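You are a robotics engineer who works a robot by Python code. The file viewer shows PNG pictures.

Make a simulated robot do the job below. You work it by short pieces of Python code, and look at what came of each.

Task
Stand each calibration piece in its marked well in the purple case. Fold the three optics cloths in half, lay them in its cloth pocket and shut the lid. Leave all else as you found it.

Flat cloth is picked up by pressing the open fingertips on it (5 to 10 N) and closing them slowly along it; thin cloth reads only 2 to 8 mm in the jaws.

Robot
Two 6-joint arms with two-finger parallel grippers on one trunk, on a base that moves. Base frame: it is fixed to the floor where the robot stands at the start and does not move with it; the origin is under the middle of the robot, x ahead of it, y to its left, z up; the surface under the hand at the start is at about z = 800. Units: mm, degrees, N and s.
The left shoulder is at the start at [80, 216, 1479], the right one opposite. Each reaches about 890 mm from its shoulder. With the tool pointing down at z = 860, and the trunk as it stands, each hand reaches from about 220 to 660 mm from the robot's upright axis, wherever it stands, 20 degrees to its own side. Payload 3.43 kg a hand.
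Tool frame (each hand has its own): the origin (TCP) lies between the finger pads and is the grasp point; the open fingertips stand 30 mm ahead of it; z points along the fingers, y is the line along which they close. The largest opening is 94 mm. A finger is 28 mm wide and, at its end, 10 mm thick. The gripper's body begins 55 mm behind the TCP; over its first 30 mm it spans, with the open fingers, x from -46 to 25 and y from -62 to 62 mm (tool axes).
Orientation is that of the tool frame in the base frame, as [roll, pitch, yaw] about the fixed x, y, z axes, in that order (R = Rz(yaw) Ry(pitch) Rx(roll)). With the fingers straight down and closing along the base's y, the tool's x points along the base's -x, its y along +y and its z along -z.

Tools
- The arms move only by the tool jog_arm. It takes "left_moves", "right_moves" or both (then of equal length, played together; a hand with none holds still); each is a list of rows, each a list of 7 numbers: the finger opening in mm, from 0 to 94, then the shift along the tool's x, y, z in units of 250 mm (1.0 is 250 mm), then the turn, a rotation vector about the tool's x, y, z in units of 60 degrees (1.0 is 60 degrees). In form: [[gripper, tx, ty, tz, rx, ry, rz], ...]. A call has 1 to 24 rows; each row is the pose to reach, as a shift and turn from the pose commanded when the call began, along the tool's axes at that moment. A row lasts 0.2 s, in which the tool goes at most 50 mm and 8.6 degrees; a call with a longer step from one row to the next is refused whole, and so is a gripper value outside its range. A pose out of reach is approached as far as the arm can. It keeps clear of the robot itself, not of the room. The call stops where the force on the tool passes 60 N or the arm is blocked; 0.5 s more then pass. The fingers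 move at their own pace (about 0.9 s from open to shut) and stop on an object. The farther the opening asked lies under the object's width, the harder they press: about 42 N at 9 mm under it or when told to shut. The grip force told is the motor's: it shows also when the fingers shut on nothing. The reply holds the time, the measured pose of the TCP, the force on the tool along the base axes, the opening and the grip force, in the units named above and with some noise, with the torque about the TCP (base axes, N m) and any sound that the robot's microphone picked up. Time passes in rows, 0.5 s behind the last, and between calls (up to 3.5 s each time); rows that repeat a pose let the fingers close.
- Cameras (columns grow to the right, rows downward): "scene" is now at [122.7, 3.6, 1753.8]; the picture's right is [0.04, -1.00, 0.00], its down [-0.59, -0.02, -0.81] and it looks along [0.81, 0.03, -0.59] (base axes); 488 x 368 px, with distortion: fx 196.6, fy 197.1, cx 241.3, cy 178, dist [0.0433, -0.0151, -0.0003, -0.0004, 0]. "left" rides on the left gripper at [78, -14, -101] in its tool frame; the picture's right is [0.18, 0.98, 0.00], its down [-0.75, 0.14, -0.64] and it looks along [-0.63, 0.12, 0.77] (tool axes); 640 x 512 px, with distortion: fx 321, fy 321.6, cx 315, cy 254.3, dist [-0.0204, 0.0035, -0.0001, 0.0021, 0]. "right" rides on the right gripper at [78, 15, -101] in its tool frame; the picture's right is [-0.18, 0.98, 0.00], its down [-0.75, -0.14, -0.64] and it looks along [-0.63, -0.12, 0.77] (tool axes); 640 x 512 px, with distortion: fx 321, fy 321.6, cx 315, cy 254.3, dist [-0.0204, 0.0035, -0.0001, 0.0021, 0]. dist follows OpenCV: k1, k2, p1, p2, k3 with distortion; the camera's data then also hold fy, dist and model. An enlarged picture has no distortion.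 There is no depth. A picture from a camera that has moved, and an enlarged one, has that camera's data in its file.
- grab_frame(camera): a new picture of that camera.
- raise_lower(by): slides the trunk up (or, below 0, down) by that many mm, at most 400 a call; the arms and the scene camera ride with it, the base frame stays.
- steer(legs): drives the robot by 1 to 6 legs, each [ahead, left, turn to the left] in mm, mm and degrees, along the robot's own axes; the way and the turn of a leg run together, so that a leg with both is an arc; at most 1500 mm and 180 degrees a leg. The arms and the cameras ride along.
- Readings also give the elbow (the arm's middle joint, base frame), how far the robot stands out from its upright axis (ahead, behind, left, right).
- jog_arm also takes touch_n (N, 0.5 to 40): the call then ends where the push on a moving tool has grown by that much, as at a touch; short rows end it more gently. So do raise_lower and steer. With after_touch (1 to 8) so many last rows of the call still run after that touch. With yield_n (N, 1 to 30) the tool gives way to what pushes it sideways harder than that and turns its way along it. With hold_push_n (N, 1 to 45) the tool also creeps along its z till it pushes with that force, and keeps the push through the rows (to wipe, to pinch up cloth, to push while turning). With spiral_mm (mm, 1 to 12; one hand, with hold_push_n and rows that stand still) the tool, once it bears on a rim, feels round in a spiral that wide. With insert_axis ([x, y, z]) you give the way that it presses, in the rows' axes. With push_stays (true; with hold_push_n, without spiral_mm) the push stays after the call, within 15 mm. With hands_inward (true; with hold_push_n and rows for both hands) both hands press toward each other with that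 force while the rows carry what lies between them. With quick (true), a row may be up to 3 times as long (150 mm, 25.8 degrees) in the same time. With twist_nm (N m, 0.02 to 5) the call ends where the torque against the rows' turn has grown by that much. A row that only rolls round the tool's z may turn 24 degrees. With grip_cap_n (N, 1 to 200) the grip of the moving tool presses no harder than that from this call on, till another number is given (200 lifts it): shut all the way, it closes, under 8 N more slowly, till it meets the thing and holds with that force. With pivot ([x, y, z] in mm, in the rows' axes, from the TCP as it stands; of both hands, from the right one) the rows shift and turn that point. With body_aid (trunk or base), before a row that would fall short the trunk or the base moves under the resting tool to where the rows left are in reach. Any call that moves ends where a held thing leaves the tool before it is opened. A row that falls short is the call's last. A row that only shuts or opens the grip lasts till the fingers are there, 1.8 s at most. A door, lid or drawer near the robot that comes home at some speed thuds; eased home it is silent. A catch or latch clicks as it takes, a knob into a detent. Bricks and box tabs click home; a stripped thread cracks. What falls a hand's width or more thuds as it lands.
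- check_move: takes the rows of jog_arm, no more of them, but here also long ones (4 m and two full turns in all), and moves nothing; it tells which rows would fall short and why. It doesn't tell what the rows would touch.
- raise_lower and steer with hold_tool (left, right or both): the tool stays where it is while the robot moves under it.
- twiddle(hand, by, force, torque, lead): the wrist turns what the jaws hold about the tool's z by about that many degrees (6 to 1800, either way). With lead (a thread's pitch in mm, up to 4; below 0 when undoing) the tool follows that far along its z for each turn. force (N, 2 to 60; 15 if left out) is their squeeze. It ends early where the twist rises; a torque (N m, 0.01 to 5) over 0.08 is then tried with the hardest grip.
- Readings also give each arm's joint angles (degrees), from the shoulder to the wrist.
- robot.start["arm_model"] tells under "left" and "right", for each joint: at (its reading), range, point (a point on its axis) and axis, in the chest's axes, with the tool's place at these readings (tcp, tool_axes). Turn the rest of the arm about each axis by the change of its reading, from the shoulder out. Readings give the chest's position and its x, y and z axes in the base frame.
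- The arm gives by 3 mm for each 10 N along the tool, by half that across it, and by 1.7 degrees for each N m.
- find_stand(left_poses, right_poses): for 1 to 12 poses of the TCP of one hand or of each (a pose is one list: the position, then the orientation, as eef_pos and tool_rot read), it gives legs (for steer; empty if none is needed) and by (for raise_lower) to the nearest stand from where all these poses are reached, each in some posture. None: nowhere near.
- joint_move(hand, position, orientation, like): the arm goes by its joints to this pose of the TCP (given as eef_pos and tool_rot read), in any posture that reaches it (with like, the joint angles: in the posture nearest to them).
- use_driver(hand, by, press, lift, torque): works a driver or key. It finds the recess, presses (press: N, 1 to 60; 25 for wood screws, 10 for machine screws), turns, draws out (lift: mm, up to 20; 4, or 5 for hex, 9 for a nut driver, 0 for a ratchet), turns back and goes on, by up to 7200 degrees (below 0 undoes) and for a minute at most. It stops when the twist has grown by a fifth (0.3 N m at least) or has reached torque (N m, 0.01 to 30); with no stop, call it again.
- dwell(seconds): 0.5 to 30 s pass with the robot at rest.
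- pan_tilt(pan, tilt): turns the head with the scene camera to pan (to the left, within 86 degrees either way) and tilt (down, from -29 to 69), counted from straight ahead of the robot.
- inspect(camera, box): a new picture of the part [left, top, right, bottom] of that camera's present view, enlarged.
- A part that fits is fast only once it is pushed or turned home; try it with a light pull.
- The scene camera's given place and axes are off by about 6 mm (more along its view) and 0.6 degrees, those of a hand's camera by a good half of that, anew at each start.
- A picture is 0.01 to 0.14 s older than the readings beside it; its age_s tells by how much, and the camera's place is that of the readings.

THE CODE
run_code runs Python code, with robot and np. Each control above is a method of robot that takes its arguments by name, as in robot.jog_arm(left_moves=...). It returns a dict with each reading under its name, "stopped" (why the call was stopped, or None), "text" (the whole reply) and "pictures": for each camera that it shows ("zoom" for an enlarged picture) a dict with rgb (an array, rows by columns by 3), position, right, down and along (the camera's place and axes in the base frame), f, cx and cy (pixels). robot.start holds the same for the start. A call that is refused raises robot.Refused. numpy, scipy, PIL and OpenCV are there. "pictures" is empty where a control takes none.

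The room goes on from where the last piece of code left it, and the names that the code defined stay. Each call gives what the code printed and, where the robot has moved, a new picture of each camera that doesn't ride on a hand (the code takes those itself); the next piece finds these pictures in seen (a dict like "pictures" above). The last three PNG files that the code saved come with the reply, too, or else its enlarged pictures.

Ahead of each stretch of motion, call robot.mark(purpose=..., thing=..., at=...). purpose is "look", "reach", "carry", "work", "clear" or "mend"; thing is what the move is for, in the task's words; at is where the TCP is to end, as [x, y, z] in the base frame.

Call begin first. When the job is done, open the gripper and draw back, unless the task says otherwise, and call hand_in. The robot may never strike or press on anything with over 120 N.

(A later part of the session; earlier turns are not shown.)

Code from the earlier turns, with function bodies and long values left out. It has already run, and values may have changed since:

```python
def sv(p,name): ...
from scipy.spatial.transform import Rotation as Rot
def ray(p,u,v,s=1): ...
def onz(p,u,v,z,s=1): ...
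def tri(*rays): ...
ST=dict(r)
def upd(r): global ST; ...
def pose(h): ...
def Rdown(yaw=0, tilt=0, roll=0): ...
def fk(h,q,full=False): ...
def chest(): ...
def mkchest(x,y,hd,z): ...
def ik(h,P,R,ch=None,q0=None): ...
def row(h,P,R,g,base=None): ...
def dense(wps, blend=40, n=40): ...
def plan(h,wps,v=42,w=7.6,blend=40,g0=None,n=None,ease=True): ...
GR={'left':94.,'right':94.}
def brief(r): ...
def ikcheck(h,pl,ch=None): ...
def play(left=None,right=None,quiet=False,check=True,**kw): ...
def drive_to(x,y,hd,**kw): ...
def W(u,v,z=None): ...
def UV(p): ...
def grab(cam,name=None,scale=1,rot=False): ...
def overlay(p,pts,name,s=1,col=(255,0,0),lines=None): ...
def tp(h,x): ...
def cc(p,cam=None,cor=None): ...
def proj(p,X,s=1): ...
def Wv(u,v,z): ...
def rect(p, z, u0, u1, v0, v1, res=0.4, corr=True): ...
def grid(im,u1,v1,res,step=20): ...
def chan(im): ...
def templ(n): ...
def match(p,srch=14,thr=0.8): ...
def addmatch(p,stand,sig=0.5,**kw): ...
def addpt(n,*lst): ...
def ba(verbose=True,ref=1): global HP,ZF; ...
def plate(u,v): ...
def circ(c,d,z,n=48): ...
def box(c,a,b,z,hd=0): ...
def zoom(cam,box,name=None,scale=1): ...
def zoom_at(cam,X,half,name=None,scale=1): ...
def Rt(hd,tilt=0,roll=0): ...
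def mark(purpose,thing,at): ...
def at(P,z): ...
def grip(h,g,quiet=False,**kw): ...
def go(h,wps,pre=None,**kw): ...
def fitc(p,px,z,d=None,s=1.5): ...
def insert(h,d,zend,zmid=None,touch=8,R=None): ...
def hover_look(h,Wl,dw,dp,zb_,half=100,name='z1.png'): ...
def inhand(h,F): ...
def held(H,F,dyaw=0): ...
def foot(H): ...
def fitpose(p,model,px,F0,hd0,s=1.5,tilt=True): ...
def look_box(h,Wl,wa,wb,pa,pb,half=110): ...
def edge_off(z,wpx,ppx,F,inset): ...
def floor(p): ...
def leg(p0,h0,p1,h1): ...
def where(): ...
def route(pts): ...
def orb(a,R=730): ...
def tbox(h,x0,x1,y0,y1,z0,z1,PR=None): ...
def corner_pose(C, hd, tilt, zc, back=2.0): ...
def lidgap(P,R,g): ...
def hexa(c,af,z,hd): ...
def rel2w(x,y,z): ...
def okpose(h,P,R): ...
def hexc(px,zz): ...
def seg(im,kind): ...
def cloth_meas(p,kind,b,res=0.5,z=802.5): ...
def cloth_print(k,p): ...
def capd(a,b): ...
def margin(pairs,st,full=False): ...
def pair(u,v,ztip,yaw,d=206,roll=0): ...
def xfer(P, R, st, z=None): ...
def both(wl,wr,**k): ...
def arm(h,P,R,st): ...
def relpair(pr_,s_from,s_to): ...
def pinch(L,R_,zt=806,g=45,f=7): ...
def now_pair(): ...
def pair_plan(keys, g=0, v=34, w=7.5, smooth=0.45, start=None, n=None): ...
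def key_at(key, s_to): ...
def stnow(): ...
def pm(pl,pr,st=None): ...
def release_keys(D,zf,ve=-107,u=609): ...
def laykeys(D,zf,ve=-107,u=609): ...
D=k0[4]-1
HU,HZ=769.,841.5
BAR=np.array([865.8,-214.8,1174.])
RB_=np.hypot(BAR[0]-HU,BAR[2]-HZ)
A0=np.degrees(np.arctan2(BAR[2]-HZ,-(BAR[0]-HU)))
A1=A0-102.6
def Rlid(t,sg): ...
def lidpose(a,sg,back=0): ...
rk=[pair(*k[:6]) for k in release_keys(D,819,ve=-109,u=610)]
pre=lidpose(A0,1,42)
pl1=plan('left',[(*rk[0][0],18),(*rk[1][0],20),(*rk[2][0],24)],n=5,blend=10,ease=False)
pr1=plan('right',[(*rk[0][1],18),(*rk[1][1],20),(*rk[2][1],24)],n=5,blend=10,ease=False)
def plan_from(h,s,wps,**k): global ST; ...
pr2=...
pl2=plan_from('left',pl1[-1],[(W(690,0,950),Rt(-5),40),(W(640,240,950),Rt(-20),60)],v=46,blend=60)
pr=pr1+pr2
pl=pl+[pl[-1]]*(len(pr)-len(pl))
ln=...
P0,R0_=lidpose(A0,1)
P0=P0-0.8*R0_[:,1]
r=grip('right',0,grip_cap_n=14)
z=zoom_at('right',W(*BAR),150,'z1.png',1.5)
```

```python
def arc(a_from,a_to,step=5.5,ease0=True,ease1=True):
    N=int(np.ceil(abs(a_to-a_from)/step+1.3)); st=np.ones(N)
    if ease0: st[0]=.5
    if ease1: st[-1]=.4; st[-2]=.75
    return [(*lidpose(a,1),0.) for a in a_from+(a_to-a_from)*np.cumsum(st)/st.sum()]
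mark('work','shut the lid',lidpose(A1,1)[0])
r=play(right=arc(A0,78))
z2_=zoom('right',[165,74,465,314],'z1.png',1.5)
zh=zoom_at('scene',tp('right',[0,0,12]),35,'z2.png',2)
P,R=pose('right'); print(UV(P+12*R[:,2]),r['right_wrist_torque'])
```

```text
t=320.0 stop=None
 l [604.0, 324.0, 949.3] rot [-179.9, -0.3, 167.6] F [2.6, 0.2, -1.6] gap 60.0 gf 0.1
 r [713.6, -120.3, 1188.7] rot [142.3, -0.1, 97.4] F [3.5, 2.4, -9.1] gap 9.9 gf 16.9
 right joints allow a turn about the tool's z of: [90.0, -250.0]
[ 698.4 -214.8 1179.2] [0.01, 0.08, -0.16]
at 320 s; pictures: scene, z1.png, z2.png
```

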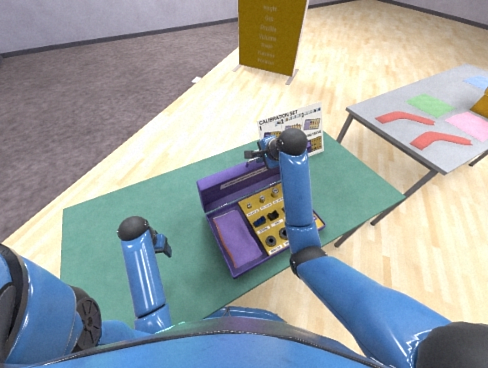

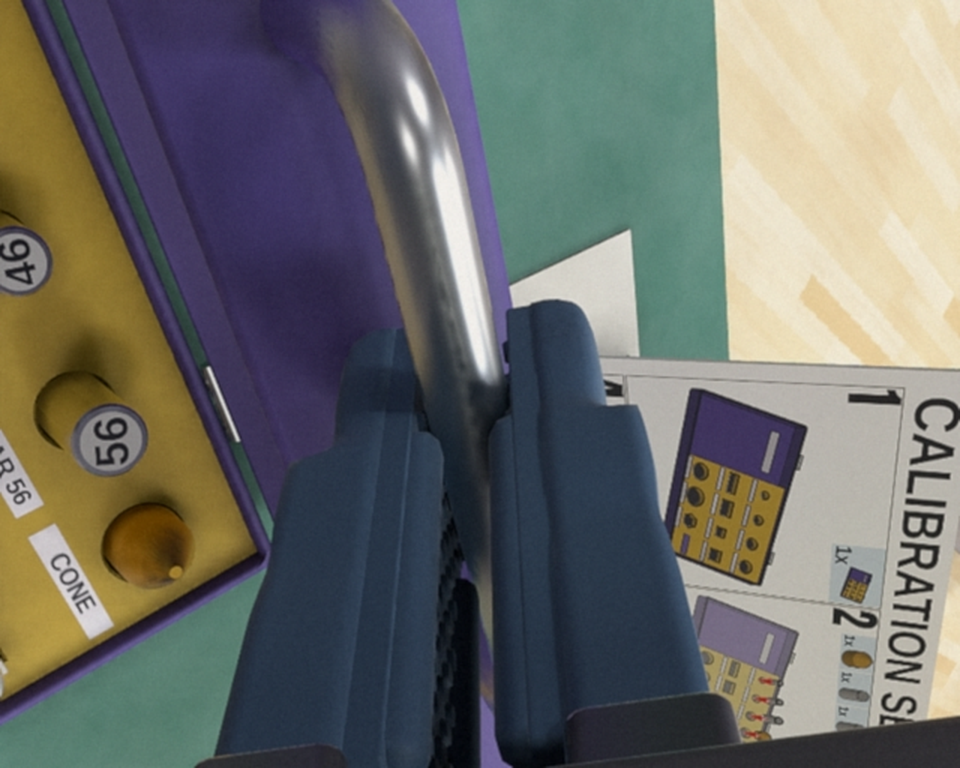

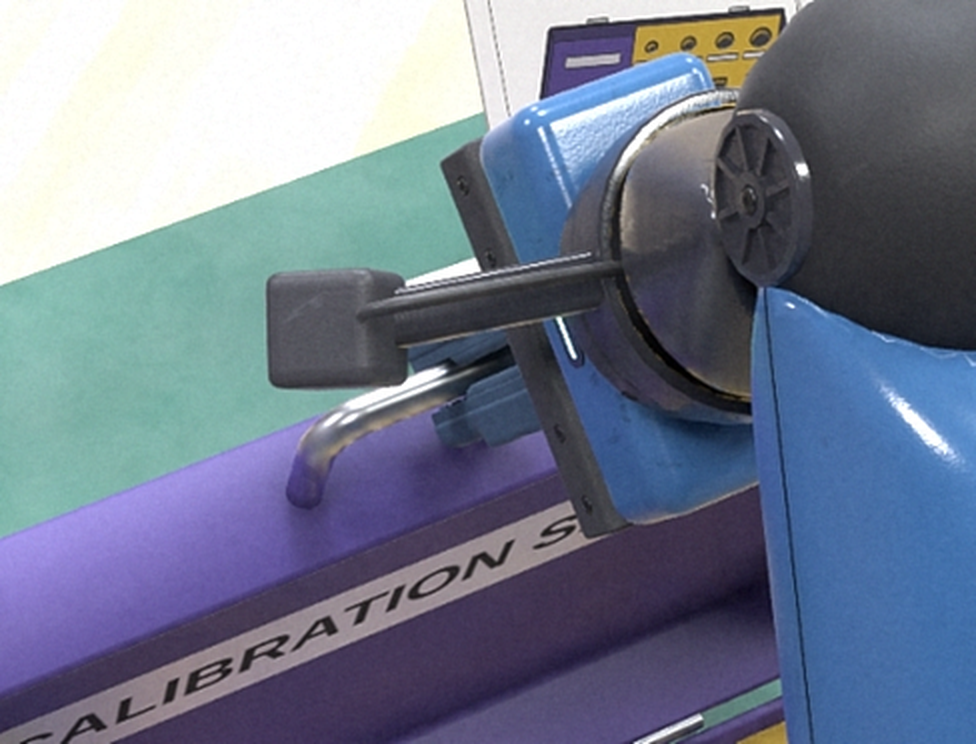

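```python
base=lidpose(78,1); RB_=344.0
pl=arc(78,A1+4.0)
rows=[row('right',P,R,0,base) for P,R,g in pl]
print(robot.check_move(right_moves=rows)['text'])
r=upd(robot.jog_arm(right_moves=rows)); brief(r); base=pl[-1][:2]
z2_=zoom('right',[165,74,465,314],'z1.png',1.5)
zh=zoom_at('scene',W(520,-200,870),80,'z2.png',2)
P,R=pose('right'); print(UV(P+12*R[:,2]),UV(base[0]+12*base[1][:,2]))
```

```text
every row is in reach
t=323.4 stop=None
 l [602.6, 324.9, 949.7] rot [-179.8, -0.2, 167.6] F [2.7, -0.6, -2.0] gap 60.0 gf 0.1
 r [442.3, -156.9, 899.9] rot [135.7, 0.3, 97.8] F [-0.7, 8.1, -0.2] gap 9.9 gf 16.7
 right joints allow a turn about the tool's z of: [130.0, -200.0]
[ 425.7 -214.8  891.3] [ 428.  -214.8  887.2]
at 323 s; pictures: scene, z1.png, z2.png
```

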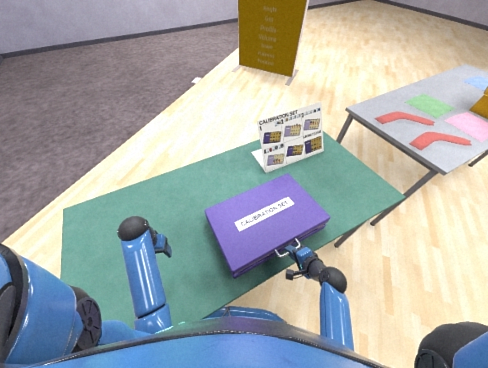

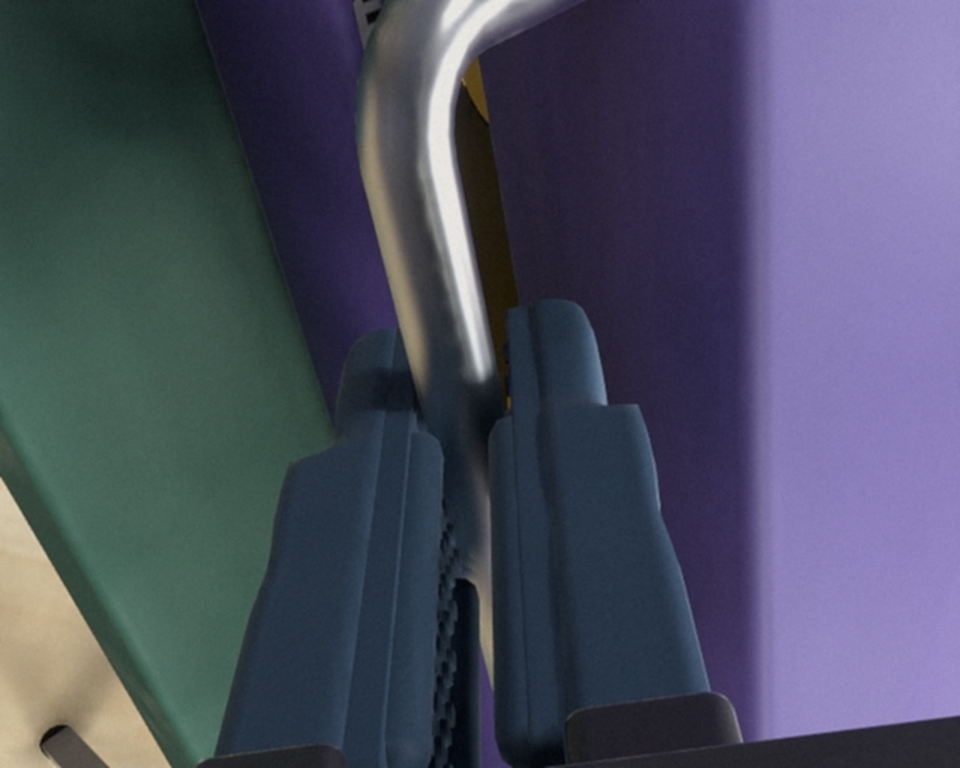

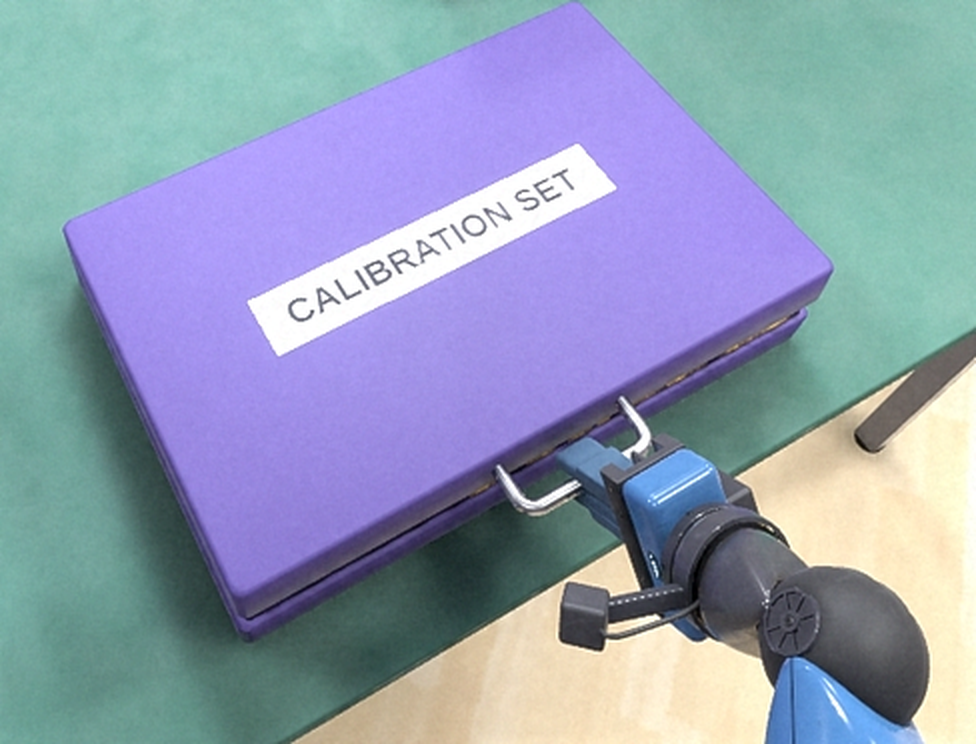

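```python
P,R=pose('right')
pl=[(P+W(-1.6*min(1,k/5),0.8*min(1,k/2),-4.25*k),R,0.) for k in range(1,9)]
r=play(right=pl,touch_n=10)
P,R=pose('right'); print(UV(P+12*R[:,2]))
z2_=grab('right','z1.png',1.5)
zh=zoom_at('scene',W(520,-200,870),80,'z2.png',2)
```

```text
t=325.8 stop=stopped in row 8 (right hand): the force on the tool changed by as much as was asked; the commanded pose now lies on the row's line, as far along as the tool got
 l [602.4, 324.4, 949.8] rot [-179.9, -0.2, 167.6] F [2.0, -0.6, -2.0] gap 60.0 gf 0.0
 r [439.6, -157.3, 871.2] rot [135.9, 0.3, 97.9] F [-2.2, 6.0, -3.8] gap 9.9 gf 16.8
 right joints allow a turn about the tool's z of: [140.0, -200.0] | stopped in row 8 (right hand): the force on the tool changed by as much as was asked; the commanded pose now lies on the row's line, as far along as the tool got
[ 422.9 -214.8  862.6]
at 326 s; pictures: scene, z1.png, z2.png
```

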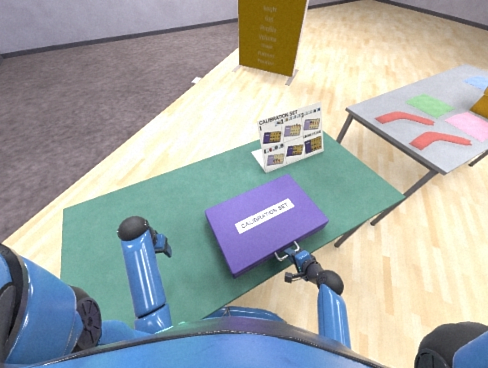

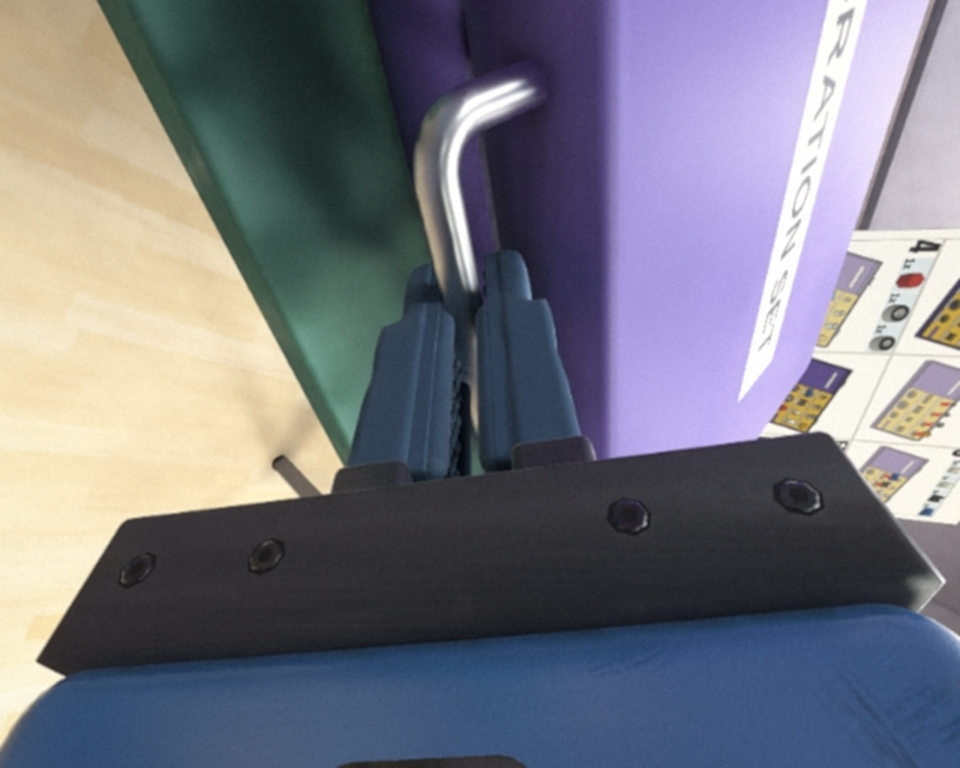

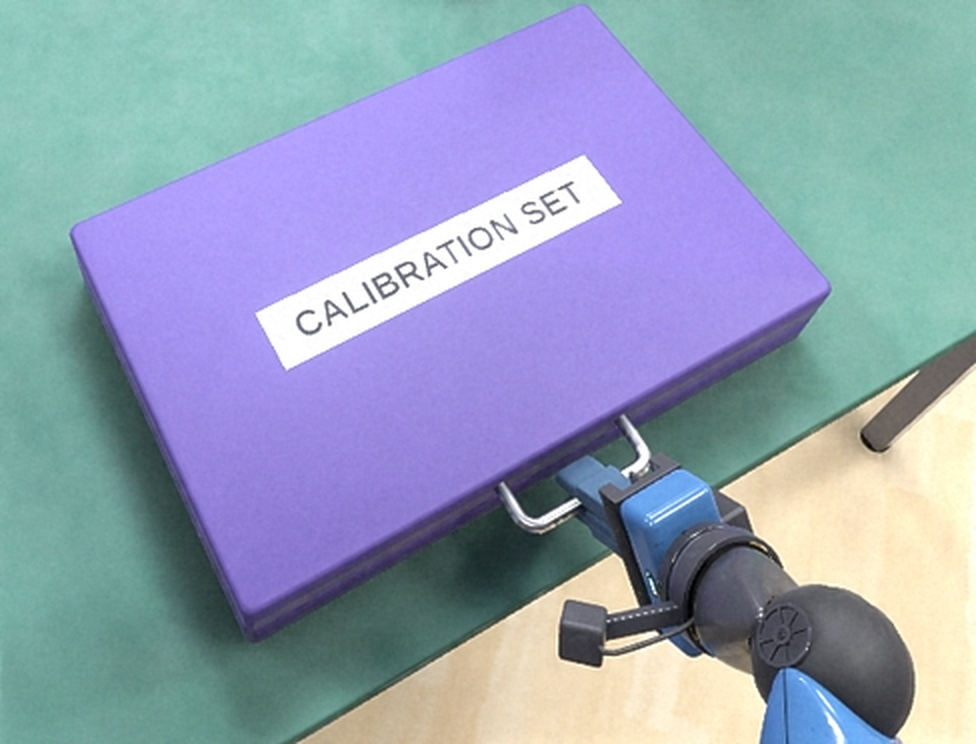

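```python
P,R=pose('right'); Q=P-30*R[:,2]
end=(W(420,-300,985),Rt(-15,25)@Rot.from_euler('z',70,degrees=True).as_matrix(),70)
GRold=GR['right']
pl=plan('right',[(Q,R,20),(Q+W(-2,-8,45),R,30),end],g0=20,v=32,blend=[10,30])
print(robot.check_move(right_moves=[row('right',*p) for p in pl])['text'], pm([(*pose('left'),0)]*len(pl),pl))
mark('clear','lid',end[0])
grip('right',20,quiet=True,grip_cap_n=200)
r=play(right=pl)
zh=zoom_at('scene',W(580,-215,850),85,'z2.png',2)
grab('left','z1.png',1.2)
zoom_at('scene',W(460,-20,840),22,'z3.png',2)
```

```text
every row is in reach [95.7  3.1 82.5 72.5  4.1 78.7 22.8 65.  83.4 -3.5 84.7]
t=329.0 stop=None
 l [602.9, 323.9, 949.7] rot [-179.9, -0.3, 167.6] F [1.7, -1.5, -2.2] gap 60.0 gf 0.1
 r [457.9, -243.1, 983.2] rot [156.2, 8.4, 100.7] F [1.4, 1.0, 1.0] gap 70.3 gf 0.1
 right joints allow a turn about the tool's z of: [120.0, -210.0]
at 329 s; pictures: scene, z2.png, z1.png, z3.png
```

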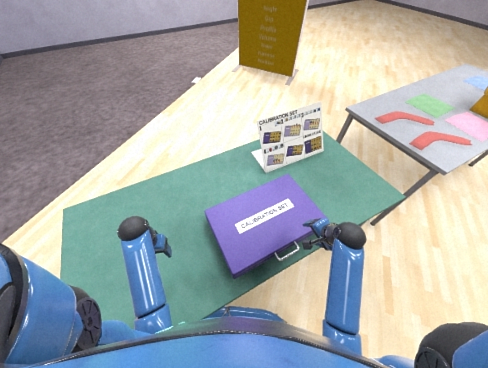

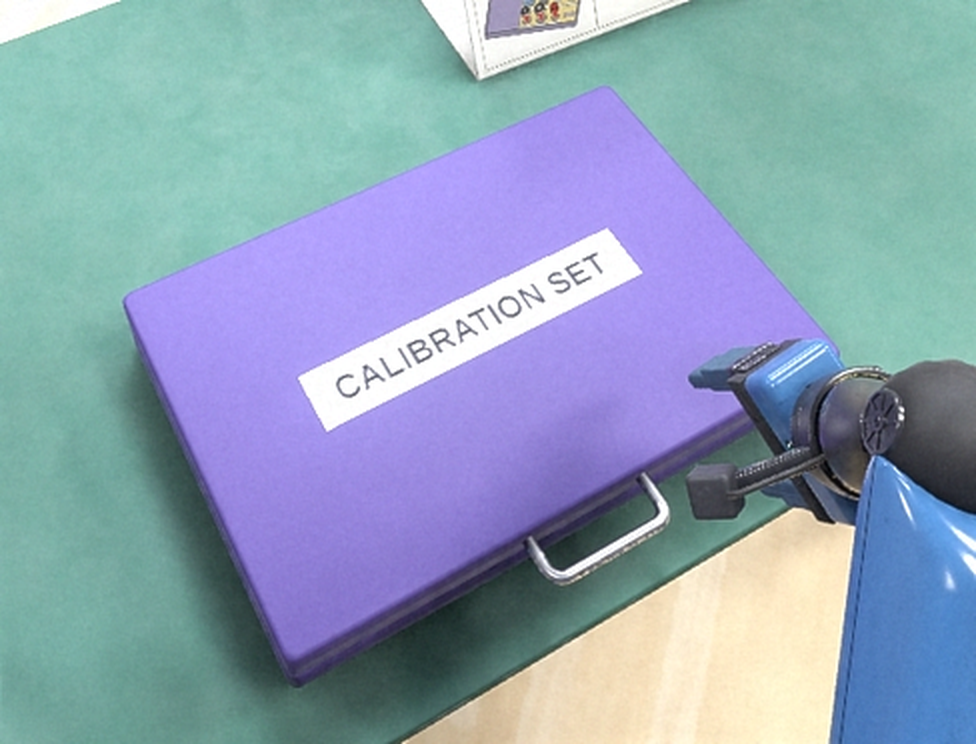

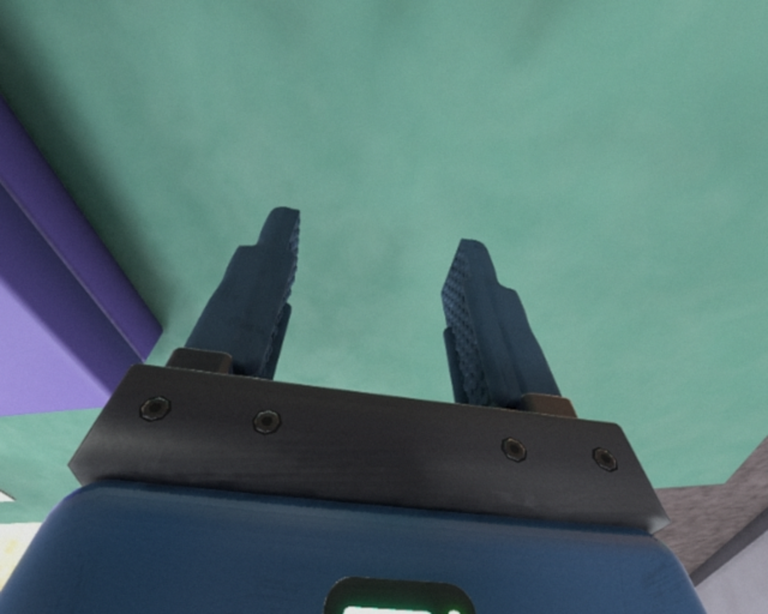

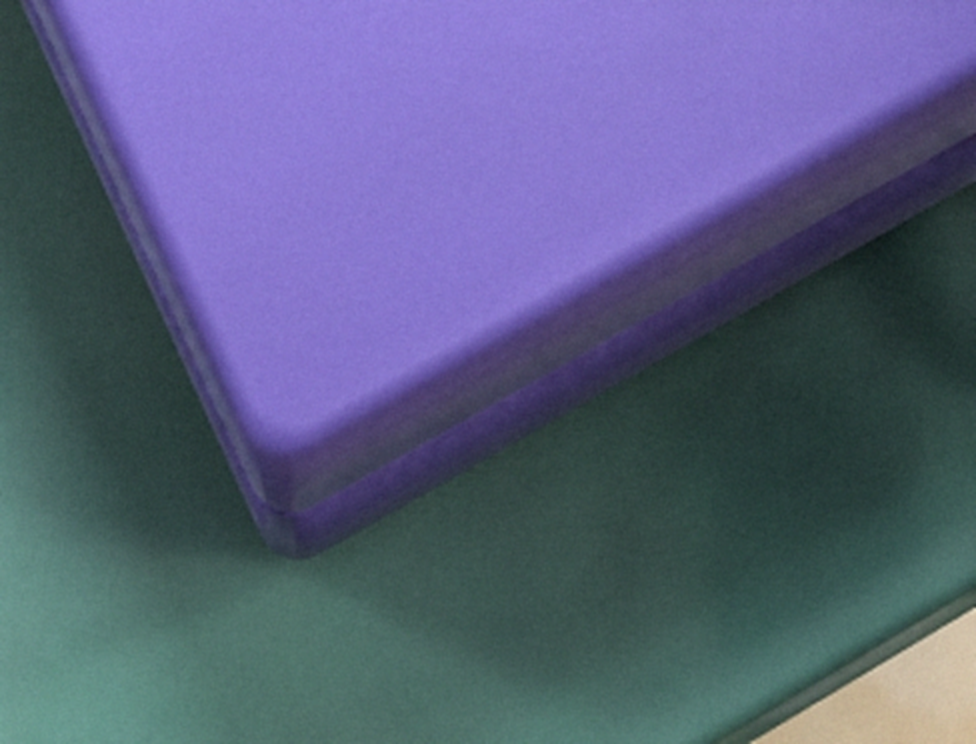

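Request:
hand_in()

```text
Handed in.
```

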